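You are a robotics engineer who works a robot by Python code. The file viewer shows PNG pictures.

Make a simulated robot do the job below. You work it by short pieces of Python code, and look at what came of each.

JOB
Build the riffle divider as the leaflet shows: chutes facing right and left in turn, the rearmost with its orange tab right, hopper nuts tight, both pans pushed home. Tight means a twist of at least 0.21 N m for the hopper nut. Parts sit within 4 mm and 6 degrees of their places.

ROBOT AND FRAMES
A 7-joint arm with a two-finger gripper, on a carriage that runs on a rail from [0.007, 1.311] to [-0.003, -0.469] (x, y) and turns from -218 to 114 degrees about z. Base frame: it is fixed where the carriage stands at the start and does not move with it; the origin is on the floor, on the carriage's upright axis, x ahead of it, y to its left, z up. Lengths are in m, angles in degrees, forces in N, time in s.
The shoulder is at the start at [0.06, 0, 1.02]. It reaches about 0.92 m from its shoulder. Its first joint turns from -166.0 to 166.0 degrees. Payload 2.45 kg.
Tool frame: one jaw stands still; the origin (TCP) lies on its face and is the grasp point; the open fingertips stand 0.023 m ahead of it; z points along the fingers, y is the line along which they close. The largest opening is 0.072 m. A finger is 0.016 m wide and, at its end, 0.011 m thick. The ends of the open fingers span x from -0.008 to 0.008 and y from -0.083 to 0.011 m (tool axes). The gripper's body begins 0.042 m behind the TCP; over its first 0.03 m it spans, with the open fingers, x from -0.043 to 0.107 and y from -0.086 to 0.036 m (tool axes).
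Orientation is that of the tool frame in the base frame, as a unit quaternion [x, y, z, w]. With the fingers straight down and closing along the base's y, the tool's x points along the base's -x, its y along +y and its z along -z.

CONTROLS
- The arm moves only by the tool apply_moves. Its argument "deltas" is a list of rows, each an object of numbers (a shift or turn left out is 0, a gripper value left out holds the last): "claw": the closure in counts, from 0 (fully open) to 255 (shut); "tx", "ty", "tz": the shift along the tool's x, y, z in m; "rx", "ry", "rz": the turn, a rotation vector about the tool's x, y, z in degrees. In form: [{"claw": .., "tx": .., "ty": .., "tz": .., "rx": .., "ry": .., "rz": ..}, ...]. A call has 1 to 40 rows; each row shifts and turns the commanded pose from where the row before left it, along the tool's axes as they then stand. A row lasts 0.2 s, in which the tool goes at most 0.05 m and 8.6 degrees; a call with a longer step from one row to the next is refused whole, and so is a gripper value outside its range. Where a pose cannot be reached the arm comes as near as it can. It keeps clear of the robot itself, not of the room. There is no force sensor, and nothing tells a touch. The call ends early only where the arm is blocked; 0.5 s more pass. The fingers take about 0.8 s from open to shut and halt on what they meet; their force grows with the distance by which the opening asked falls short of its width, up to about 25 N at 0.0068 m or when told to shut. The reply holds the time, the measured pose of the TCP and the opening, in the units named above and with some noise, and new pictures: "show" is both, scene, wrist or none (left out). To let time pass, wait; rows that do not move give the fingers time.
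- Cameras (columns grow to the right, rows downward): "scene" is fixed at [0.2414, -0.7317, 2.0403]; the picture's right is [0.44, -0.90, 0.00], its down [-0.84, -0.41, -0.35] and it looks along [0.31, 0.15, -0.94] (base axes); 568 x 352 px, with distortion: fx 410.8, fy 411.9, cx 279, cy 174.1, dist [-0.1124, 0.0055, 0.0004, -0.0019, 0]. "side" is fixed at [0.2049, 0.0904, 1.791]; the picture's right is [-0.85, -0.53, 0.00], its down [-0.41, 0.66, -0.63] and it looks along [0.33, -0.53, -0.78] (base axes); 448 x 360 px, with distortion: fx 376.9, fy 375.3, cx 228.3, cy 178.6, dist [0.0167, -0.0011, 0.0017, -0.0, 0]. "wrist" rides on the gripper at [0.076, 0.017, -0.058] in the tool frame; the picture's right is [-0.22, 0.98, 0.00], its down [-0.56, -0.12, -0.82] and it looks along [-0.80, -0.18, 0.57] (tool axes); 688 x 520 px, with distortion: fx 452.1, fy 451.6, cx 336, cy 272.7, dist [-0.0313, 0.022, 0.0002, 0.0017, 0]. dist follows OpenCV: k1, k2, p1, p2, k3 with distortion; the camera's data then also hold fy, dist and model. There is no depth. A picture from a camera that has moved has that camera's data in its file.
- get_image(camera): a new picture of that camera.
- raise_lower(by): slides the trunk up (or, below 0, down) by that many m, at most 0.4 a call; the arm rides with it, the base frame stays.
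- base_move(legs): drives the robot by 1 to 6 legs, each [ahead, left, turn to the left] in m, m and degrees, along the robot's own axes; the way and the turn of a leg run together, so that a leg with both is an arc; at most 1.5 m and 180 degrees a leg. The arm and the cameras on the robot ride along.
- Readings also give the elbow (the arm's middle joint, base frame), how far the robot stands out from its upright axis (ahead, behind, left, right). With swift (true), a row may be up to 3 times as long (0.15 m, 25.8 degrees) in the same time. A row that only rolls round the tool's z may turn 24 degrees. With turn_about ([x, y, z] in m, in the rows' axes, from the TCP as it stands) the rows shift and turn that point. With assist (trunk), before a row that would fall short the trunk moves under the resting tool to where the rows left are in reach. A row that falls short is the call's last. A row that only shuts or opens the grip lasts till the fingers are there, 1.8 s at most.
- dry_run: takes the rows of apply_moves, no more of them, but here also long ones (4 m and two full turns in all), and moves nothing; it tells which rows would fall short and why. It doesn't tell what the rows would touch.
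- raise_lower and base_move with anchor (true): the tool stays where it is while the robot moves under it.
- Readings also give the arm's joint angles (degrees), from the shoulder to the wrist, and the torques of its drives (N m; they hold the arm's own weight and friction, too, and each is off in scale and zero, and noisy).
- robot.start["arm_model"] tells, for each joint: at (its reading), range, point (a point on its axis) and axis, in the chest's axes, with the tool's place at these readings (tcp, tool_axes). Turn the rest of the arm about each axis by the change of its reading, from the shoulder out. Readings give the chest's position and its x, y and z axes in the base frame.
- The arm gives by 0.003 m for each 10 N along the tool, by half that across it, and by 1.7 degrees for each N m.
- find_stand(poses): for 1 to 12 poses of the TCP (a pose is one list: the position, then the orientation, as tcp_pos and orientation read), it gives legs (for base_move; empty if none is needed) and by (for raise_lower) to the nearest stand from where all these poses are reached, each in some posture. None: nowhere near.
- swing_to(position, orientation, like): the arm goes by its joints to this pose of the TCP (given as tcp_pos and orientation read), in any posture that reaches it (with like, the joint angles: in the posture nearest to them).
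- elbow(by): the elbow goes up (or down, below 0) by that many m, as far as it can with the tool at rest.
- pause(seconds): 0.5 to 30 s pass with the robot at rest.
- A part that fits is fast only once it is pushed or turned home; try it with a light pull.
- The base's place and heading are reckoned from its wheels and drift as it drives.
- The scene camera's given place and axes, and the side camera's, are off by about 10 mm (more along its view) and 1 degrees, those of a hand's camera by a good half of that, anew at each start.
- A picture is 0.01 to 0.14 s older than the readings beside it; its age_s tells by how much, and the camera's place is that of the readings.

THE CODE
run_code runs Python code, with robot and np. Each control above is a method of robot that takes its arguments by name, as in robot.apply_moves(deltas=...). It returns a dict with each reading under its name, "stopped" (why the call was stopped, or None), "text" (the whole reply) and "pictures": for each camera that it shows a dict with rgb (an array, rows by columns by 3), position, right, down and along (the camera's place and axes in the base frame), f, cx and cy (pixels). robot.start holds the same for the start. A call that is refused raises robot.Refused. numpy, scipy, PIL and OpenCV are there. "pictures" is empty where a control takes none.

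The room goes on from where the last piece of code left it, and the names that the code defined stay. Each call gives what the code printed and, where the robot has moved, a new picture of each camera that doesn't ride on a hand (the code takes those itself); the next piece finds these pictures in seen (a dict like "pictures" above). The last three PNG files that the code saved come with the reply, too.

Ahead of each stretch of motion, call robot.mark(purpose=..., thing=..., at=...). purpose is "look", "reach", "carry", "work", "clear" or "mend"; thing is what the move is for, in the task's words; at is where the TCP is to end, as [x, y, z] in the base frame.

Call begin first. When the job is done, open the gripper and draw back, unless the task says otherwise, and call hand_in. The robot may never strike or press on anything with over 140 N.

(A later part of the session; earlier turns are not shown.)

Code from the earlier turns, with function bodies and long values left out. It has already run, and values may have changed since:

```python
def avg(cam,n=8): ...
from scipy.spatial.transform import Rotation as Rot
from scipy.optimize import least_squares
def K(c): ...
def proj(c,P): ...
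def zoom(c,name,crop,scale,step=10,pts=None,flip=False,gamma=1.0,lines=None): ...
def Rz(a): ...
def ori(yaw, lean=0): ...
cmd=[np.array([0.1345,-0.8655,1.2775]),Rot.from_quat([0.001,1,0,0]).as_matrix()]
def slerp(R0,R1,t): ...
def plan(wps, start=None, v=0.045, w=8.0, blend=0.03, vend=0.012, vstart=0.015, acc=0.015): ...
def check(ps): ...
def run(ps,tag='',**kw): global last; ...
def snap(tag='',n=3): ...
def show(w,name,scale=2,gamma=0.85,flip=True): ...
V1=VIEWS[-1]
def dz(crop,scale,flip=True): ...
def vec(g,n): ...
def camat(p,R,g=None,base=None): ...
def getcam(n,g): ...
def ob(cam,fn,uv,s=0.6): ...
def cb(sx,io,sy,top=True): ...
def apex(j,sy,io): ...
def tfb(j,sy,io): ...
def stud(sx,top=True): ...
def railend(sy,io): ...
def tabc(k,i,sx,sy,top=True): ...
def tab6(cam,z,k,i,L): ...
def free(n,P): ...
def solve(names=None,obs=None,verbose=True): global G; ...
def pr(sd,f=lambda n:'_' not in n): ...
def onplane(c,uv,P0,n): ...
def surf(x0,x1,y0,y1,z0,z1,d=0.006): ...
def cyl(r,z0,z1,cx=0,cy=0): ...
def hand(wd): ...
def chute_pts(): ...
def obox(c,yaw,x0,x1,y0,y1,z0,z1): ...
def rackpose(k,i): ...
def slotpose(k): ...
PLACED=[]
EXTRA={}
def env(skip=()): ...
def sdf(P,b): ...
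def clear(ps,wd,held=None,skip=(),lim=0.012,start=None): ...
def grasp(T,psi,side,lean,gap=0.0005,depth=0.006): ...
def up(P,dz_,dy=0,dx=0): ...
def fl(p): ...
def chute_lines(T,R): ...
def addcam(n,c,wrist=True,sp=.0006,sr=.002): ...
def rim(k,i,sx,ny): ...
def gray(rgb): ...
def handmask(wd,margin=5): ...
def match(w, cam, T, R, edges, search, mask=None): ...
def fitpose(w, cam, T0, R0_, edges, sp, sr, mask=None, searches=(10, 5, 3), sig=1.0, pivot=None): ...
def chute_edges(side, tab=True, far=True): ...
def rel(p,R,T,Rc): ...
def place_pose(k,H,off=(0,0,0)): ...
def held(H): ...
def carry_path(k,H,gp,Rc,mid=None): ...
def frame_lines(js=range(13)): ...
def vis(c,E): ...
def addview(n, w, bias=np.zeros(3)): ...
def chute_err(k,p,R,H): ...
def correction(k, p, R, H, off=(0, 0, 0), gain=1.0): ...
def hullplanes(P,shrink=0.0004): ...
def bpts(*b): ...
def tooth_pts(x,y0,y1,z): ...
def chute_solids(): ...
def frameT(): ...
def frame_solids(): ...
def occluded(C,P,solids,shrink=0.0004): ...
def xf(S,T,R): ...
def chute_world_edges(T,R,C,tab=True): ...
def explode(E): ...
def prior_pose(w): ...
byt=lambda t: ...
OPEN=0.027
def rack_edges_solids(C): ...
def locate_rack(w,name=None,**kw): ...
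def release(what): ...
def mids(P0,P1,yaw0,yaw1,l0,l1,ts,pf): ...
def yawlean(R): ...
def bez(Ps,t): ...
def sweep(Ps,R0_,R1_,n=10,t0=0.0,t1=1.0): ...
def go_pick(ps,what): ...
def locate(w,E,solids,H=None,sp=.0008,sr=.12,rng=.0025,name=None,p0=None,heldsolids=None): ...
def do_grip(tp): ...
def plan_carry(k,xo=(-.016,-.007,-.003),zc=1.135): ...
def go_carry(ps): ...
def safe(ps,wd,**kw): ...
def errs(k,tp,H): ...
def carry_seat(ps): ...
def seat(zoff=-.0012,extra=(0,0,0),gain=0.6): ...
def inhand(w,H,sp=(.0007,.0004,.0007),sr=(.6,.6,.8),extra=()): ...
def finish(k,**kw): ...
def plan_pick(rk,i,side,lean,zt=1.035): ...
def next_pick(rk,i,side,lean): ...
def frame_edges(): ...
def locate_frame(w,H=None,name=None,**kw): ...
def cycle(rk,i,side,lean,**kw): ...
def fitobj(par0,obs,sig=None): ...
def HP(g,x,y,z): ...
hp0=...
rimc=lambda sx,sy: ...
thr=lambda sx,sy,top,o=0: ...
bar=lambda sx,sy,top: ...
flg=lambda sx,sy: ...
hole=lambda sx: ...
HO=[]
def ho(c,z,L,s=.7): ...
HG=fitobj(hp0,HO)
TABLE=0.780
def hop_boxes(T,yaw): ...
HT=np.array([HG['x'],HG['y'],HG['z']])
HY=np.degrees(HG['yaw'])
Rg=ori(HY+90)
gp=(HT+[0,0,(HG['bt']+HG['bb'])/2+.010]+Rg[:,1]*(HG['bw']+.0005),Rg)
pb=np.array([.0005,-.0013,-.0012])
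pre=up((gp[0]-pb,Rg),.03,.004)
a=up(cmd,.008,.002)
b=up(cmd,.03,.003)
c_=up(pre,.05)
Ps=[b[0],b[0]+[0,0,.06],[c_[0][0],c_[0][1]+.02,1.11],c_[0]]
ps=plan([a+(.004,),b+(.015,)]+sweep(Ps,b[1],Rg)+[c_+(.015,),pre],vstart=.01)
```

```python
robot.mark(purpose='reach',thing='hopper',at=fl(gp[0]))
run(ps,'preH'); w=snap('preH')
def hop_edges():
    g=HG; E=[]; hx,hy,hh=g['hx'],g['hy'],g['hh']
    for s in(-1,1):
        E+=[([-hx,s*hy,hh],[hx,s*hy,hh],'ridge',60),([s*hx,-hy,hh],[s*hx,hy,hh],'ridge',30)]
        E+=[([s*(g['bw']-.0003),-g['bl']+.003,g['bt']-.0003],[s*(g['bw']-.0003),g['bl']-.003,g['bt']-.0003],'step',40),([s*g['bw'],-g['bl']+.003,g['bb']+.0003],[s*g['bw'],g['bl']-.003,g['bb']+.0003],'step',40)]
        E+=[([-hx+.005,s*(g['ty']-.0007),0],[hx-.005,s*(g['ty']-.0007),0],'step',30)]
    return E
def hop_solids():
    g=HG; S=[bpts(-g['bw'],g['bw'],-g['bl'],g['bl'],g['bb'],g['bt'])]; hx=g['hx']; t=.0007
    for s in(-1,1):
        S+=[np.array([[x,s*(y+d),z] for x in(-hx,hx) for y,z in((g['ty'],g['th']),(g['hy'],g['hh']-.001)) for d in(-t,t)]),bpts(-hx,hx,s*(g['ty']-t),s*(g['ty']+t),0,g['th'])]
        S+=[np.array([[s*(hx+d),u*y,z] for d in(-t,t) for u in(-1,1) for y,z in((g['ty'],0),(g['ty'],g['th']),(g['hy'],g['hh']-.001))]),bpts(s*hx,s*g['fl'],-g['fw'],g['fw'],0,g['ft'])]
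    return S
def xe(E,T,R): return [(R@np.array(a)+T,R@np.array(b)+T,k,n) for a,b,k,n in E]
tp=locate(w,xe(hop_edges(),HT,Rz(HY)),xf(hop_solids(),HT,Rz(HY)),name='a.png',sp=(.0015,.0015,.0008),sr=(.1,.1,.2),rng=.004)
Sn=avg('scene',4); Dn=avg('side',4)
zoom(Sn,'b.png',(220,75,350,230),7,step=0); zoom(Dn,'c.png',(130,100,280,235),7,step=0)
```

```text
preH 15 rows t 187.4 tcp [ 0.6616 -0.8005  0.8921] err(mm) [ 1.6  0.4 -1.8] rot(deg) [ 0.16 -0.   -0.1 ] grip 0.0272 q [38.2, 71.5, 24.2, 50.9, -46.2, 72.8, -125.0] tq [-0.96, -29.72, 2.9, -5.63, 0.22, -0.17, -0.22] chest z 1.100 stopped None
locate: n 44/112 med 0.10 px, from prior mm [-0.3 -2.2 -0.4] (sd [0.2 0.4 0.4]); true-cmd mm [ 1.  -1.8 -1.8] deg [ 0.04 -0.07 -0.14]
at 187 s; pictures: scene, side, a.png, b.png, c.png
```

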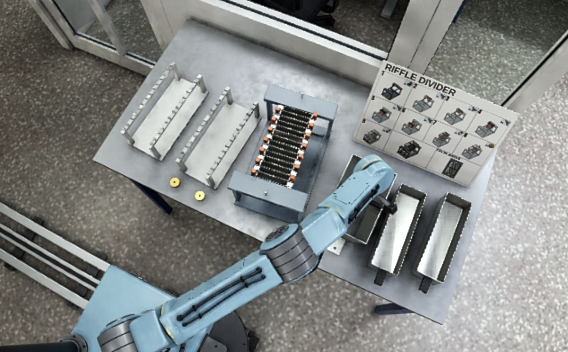

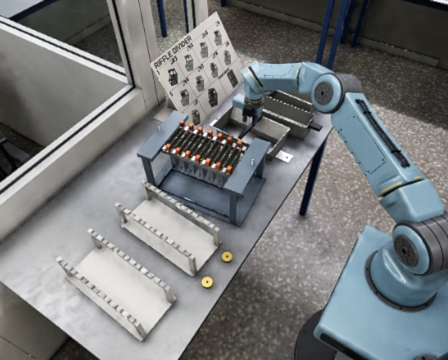

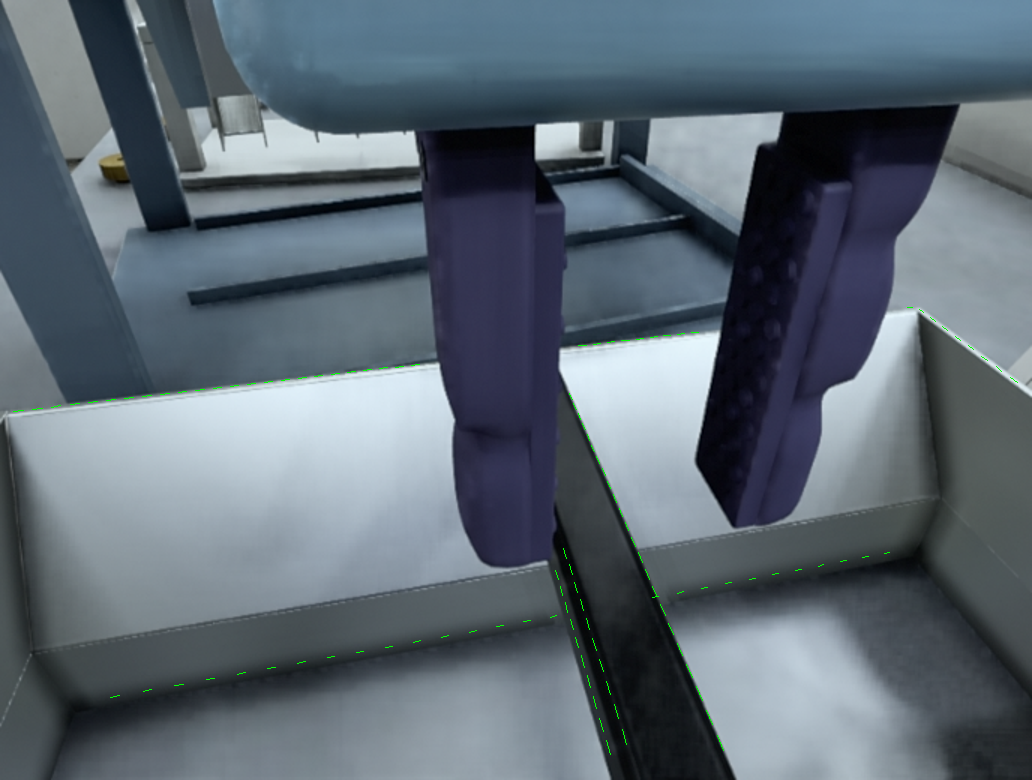

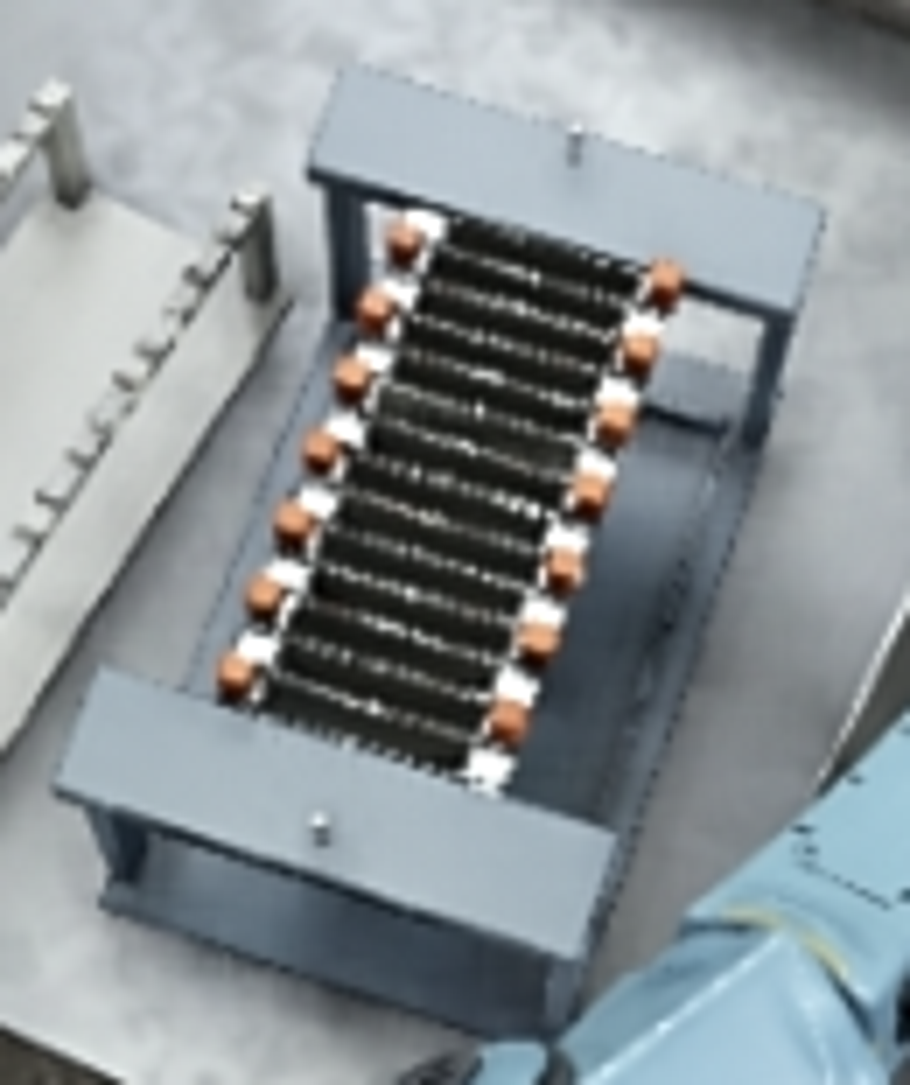

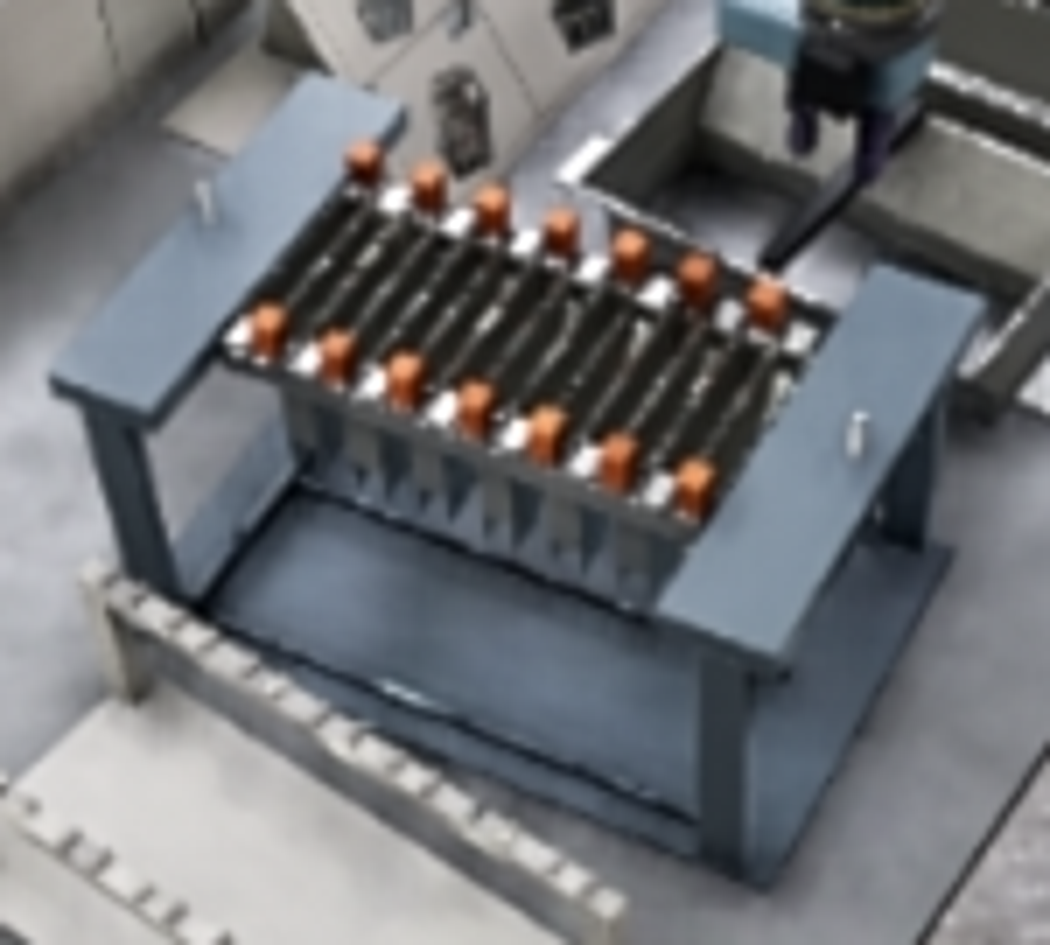

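```python
g2=(cmd[0]+(gp[0]-tp[0]),gp[1]@tp[1].T@cmd[1])
ps=plan([up(g2,0.01,0.0025)+(0.005,),g2],v=0.015,vend=0.006)+[(g2[0],g2[1],255)]
run(ps,'gripH'); w=snap('gripH')
wp_=byt('preH')
zoom(wp_,'a.png',(400,0,688,300),4.5,flip=True,gamma=0.7); zoom(wp_,'b.png',(0,0,340,340),4,flip=True,gamma=0.7); show(w,'c.png')
```

```text
gripH 4 rows t 189.1 tcp [ 0.6658 -0.8008  0.8622] err(mm) [ 2.2 -0.3 -2.3] rot(deg) [ 0.28 -0.15  0.24] grip 0.0137 q [38.1, 74.9, 25.4, 48.8, -47.9, 71.8, -124.6] tq [-1.35, -29.25, 2.88, -6.13, 0.19, -0.03, -0.3] chest z 1.100 stopped None
at 189 s; pictures: scene, side, a.png, b.png, c.png
```

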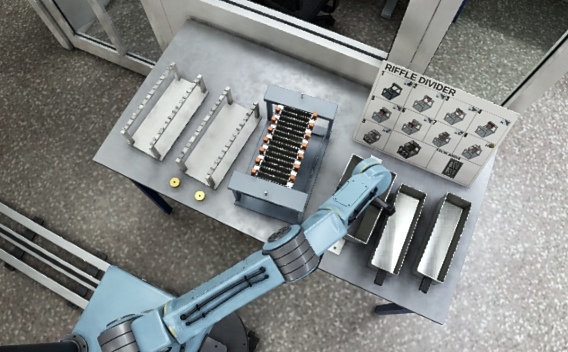

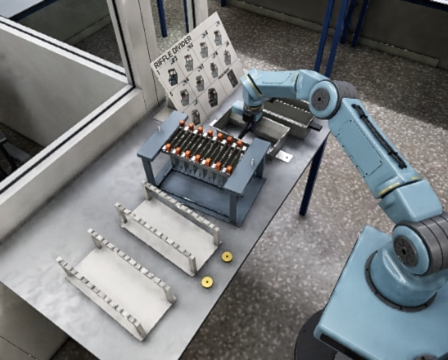

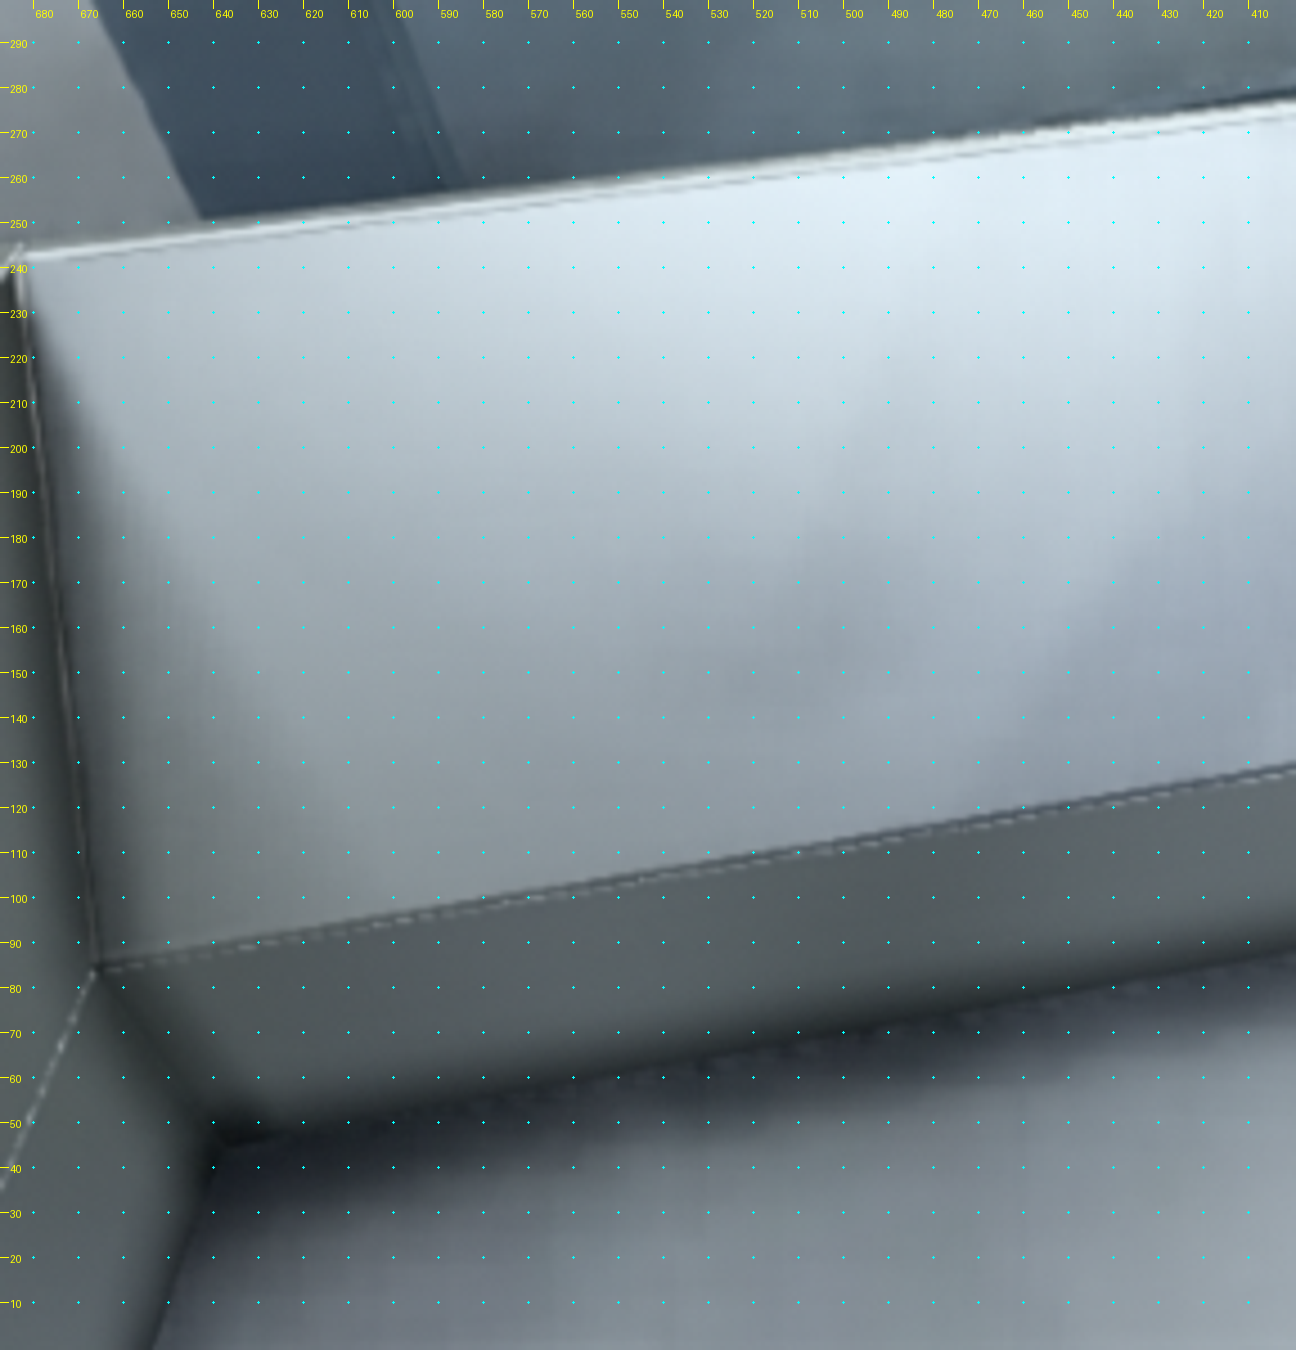

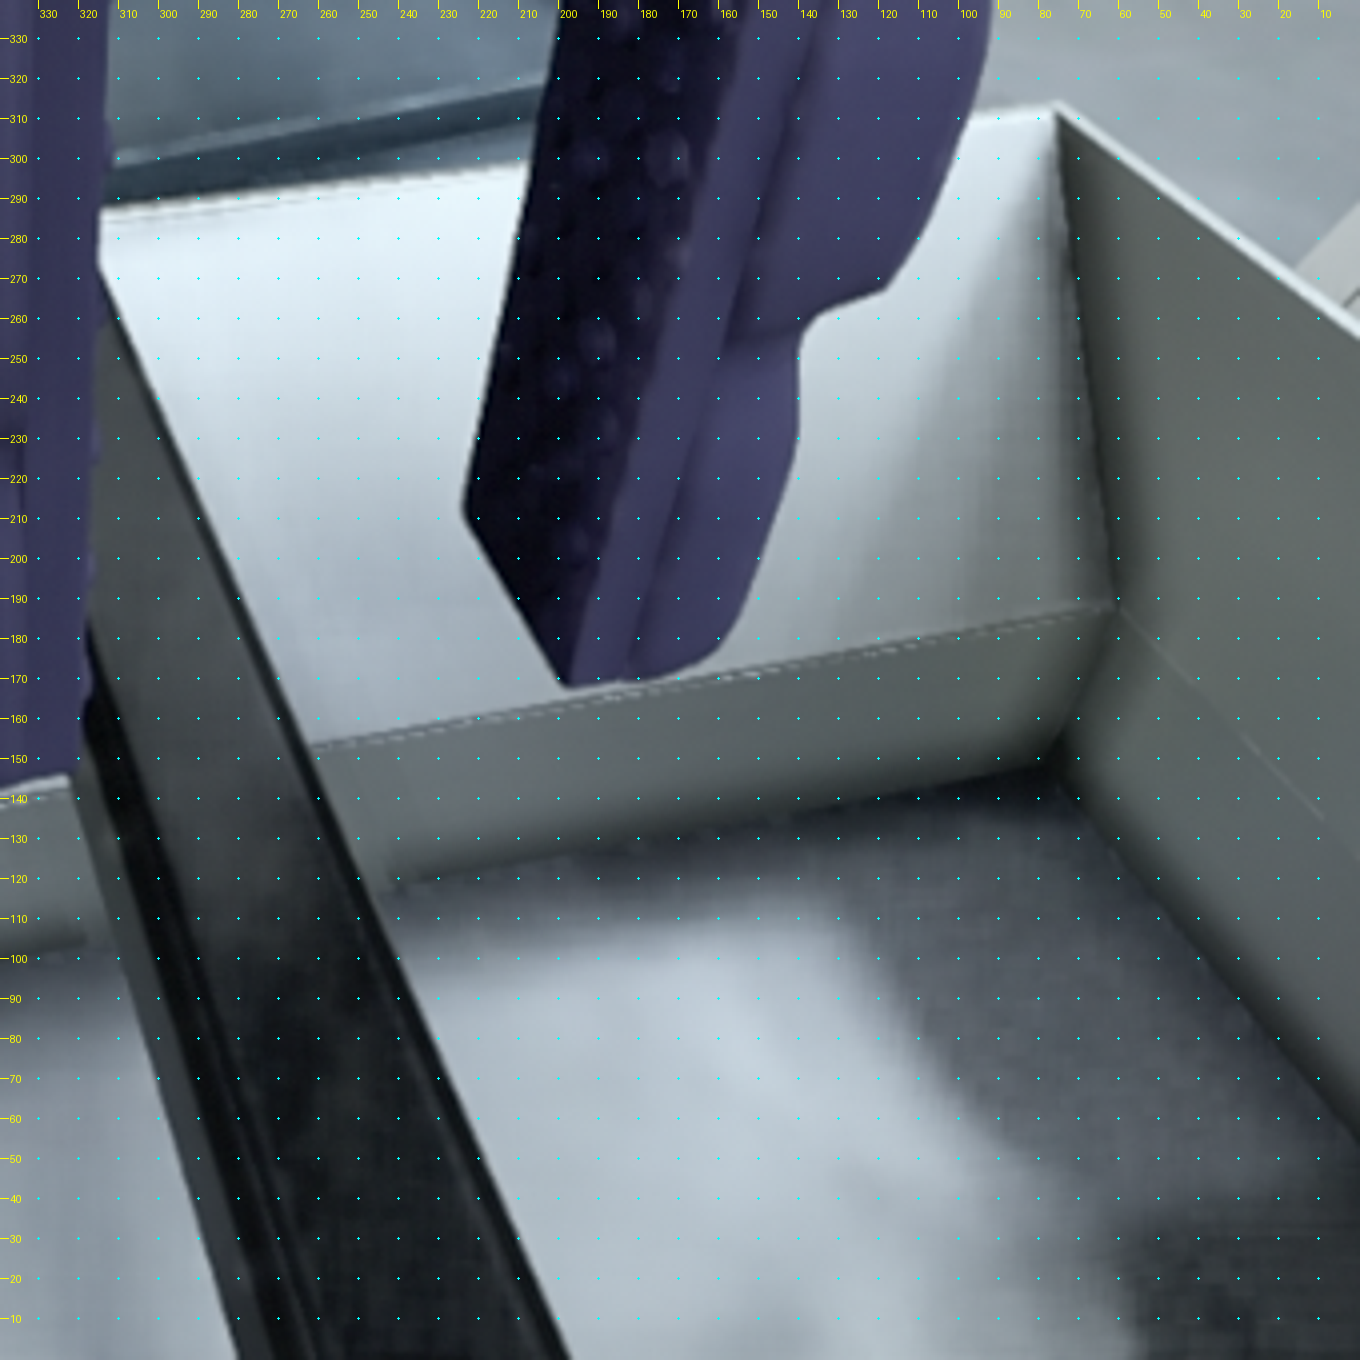

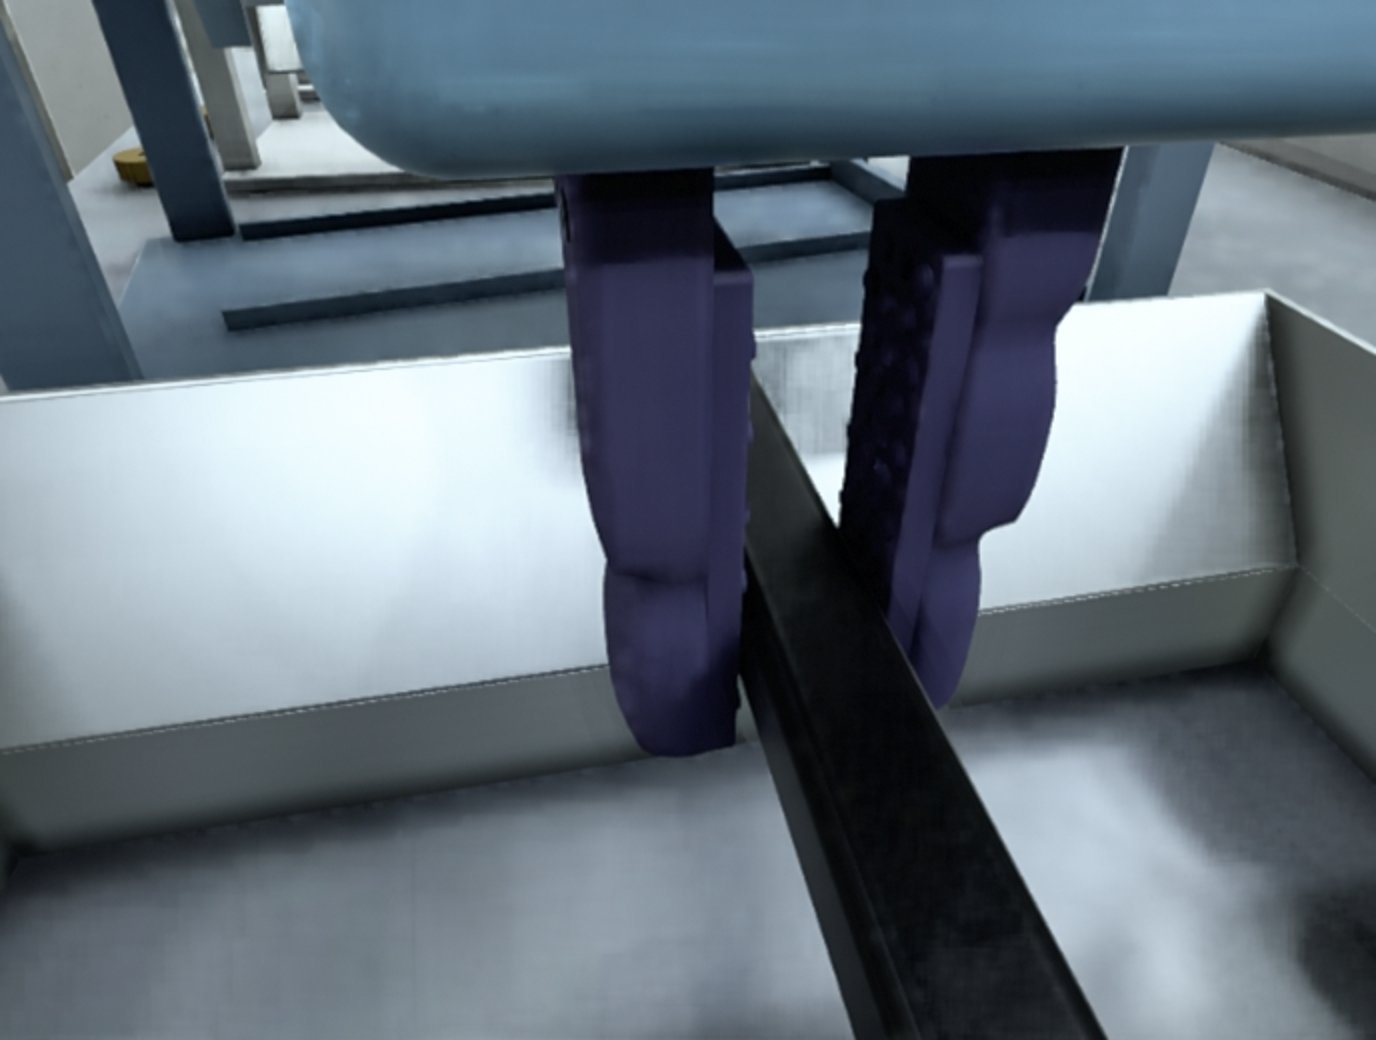

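```python
def fitobj(par0,obs):
    names=list(par0); mu=np.array([par0[n][0] for n in names]); sg=np.array([par0[n][1] for n in names])
    def res(x,raw=False):
        g=dict(zip(names,x)); cc={}
        def C(c):
            if not callable(c): return c
            if id(c) not in cc: cc[id(c)]=c(g)
            return cc[id(c)]
        r=np.array([(proj(C(c),fn(g))[0]-uv)/s for c,fn,uv,s in obs])
        if raw: return r
        r=r.ravel(); return np.r_[np.sign(r)*np.sqrt(4.5*(np.sqrt(1+r*r/2.25)-1)),(x-mu)/sg]
    o=least_squares(res,mu,x_scale=.001); sd=np.sqrt(np.diag(np.linalg.pinv(o.jac.T@o.jac))); r=res(o.x,True)
    print('rms',np.sqrt((r**2).mean()).round(2),'worst',[(int(i),np.round(r[i],1)) for i in np.argsort(-np.abs(r).max(1))[:4]])
    print('; '.join('%s %.4f(%.1f)'%(n,v,s*1000) for n,v,s in zip(names,o.x,sd))); return dict(zip(names,o.x))
def freecam(par0,n,P,sp=.0008,sr=.002):
    for i in range(3): par0['%sp%d'%(n,i)]=(0,sp); par0['%sr%d'%(n,i)]=(0,sr)
    return lambda g:camat(P[0]+vec(g,n+'p'),Rot.from_rotvec(vec(g,n+'r')).as_matrix()@P[1])
hp1=dict(hp0); hp1['bw']=(.0068,.0002)
c1=freecam(hp1,'a',prior_pose(wp_),.001); c2=freecam(hp1,'b',prior_pose(w),.001,.003)
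n0=len(HO)
ho(c1,dz((400,0,688,300),4.5),[(rimc(-1,1),(18,257)),(thr(-1,1,1,-.0007),(96,968)),(thr(-1,1,0,-.0007),(221,1146))],.8)
ho(c1,dz((0,0,340,340),4),[(rimc(1,1),(1058,108)),(thr(1,1,1,-.0007),(1116,606)),(thr(1,1,0,-.0007),(1058,762))],.8)
ho(c2,dz((0,0,688,520),2),[(rimc(1,1),(1267,293)),(thr(1,1,1,-.0007),(1297,566)),(thr(1,1,0,-.0007),(1262,660)),(thr(-1,1,0,-.0007),(12,852))],1.2)
HG=fitobj(hp1,HO); HT=np.array([HG['x'],HG['y'],HG['z']]); HY=np.degrees(HG['yaw'])
P=prior_pose(w); tpg=(P[0]+vec(HG,'bp'),Rot.from_rotvec(vec(HG,'br')).as_matrix()@P[1])
HH=rel(*tpg,HT,Rz(HY)); print(HH[0],Rot.from_matrix(ori(90)@HH[1]).as_rotvec(degrees=True))
HPTS=np.concatenate([surf(-.121,.121,-.0435,.0435,0,.025,.008),surf(-.175,.175,-.02,.02,0,.003,.006),surf(-.121,.121,-.075,.075,.06,.069,.01)])
for k_ in [k_ for k_ in EXTRA if k_[:3]=='hop']: del EXTRA[k_]
def hop_place(H,off):
    T,Rf=frameT(); T=T+[0,0,G['ztop']]+Rf@np.array(off,float); R=Rf@H[1].T; return T-R@H[0],R
hov=hop_place(HH,(0,0,.032)); hov=(hov[0]-[.001,-.0012,-.002],hov[1])
wp=[(cmd[0]+[0,0,.03],cmd[1],.01),(cmd[0]+[-.008,.02,.16],cmd[1],.04),(np.array([.665,-.745,hov[0][2]+.022]),slerp(cmd[1],hov[1],.2),.04),(hov[0]+[0,-.005,.018],hov[1],.02),hov]
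ps=plan(wp,v=.035,vstart=.006,vend=.008,acc=.006)
print(len(ps),clear(ps[2:],.014,HPTS@HH[1].T+HH[0],start=ps[1],lim=.03),check(ps))
```

```text
rms 0.78 worst [(61, array([4.3, 0.9])), (64, array([3. , 0.9])), (60, array([-2. , -0.3])), (7, array([1.8, 0.3]))]
x 0.6713(0.3); y -0.8026(0.2); yaw -0.0415(1.1); z 0.7803(0.4); hx 0.1207(0.2); hy 0.0751(0.3); hh 0.0689(0.4); ty 0.0422(0.3); th 0.0253(0.4); bw 0.0066(0.1); bt 0.0777(0.5); bb 0.0673(0.6); bl 0.0722(0.2); fl 0.1751(0.5); fw 0.0200(0.4); ft 0.0031(0.6); xs 0.1601(0.4); ap0 0.0001(0.4); ar0 0.0010(1.9); ap1 -0.0003(0.4); ar1 -0.0011(1.5); ap2 -0.0005(0.4); ar2 0.0008(1.5); bp0 0.0001(0.5); br0 -0.0002(2.9); bp1 -0.0002(0.5); br1 -0.0019(2.3); bp2 -0.0009(0.5); br2 0.0025(2.3)
[ 0.0017 -0.0059  0.0823] [-0.1514  0.2204 -0.5862]
18 reach 0.693; held-pans 8.1@0, held-stud-1 9.7@15, held-stud1 9.7@15, held-tabk7 14.7@15, held-tabk1 14.7@15, held-tabk13 14.7@15, held-tabk9 14.7@15, held-tabk5 14.7@15 every row is in reach
at 189 s; pictures: scene, side
```

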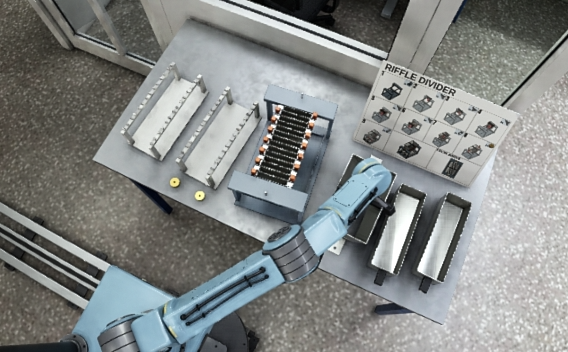

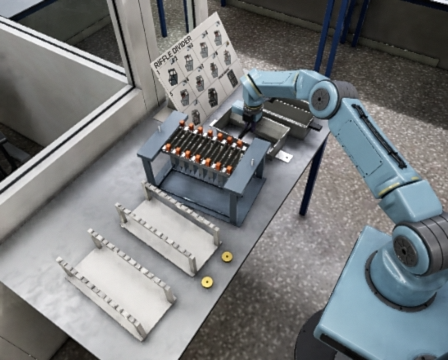

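```python
HH=(np.array([.0015,-.0068,.0823]),ori(90).T)
hov=hop_place(HH,(0,0,.032)); hov=(hov[0]-[.001,-.0012,-.002],hov[1])
wp=[(cmd[0]+[0,0.001,.03],cmd[1],.01),(cmd[0]+[-.008,.02,.16],cmd[1],.04),(np.array([.665,-.745,hov[0][2]+.022]),slerp(cmd[1],hov[1],.2),.04),(hov[0]+[0,-.005,.018],hov[1],.02),hov]
ps=plan(wp,v=.035,vstart=.006,vend=.008,acc=.006)
robot.mark(purpose='carry',thing='hopper',at=fl(hop_place(HH,(0,0,0))[0]))
run(ps,'hovH'); w=snap('hovH'); show(w,'a.png')
```

```text
hovH 18 rows t 193.2 tcp [ 0.6829 -0.5432  1.0763] err(mm) [ 0.8 -1.1 -2.1] rot(deg) [ 0.09 -0.24 -0.03] grip 0.0137 q [21.8, 48.7, 29.2, 68.1, -46.2, 81.2, -112.0] tq [-0.78, -27.83, 3.6, -7.47, 0.18, -0.1, -0.31] chest z 1.100 stopped None
at 193 s; pictures: scene, side, a.png
```

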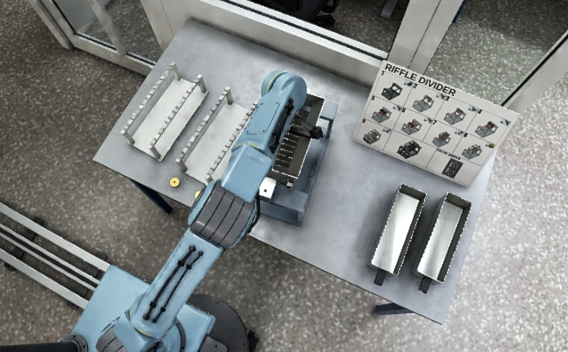

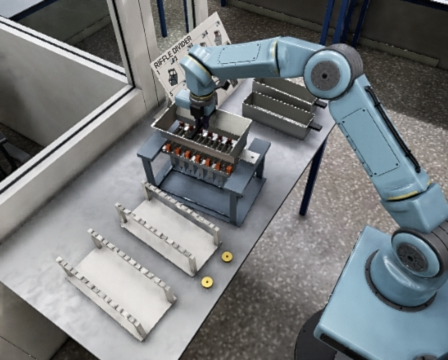

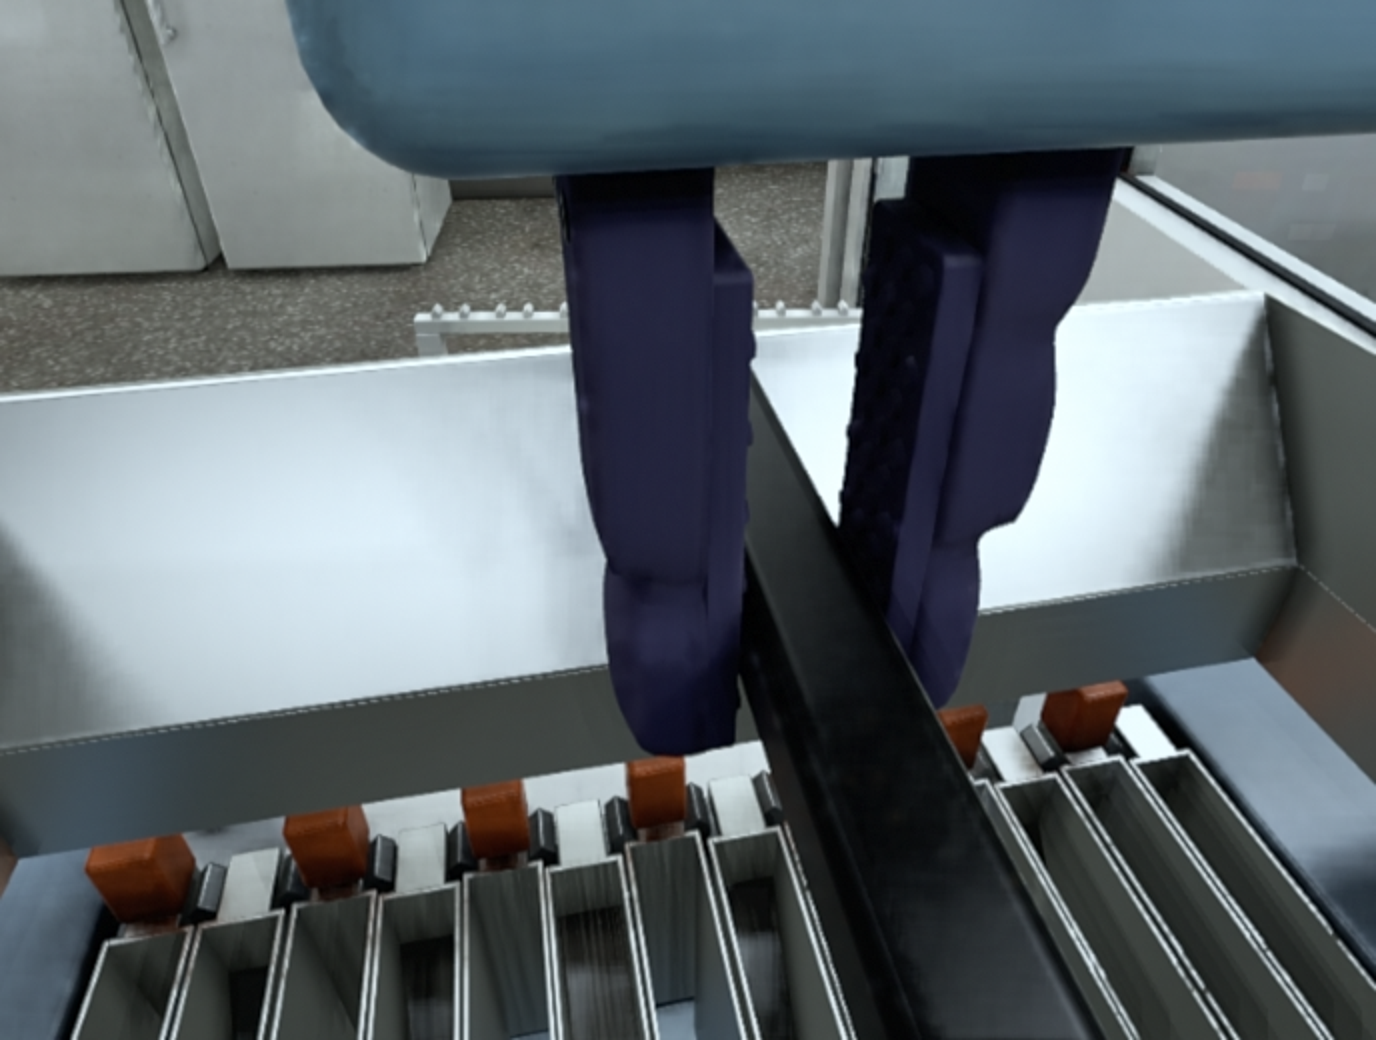

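```python
wH=w
zoom(w,'a.png',(440,0,688,170),5.8,flip=True,gamma=0.7,step=0); zoom(w,'b.png',(270,50,470,190),7,flip=True,gamma=0.7,step=0); zoom(w,'c.png',(0,60,230,260),6,flip=True,gamma=0.7,step=0)
```

```text
at 193 s; pictures: a.png, b.png, c.png
```

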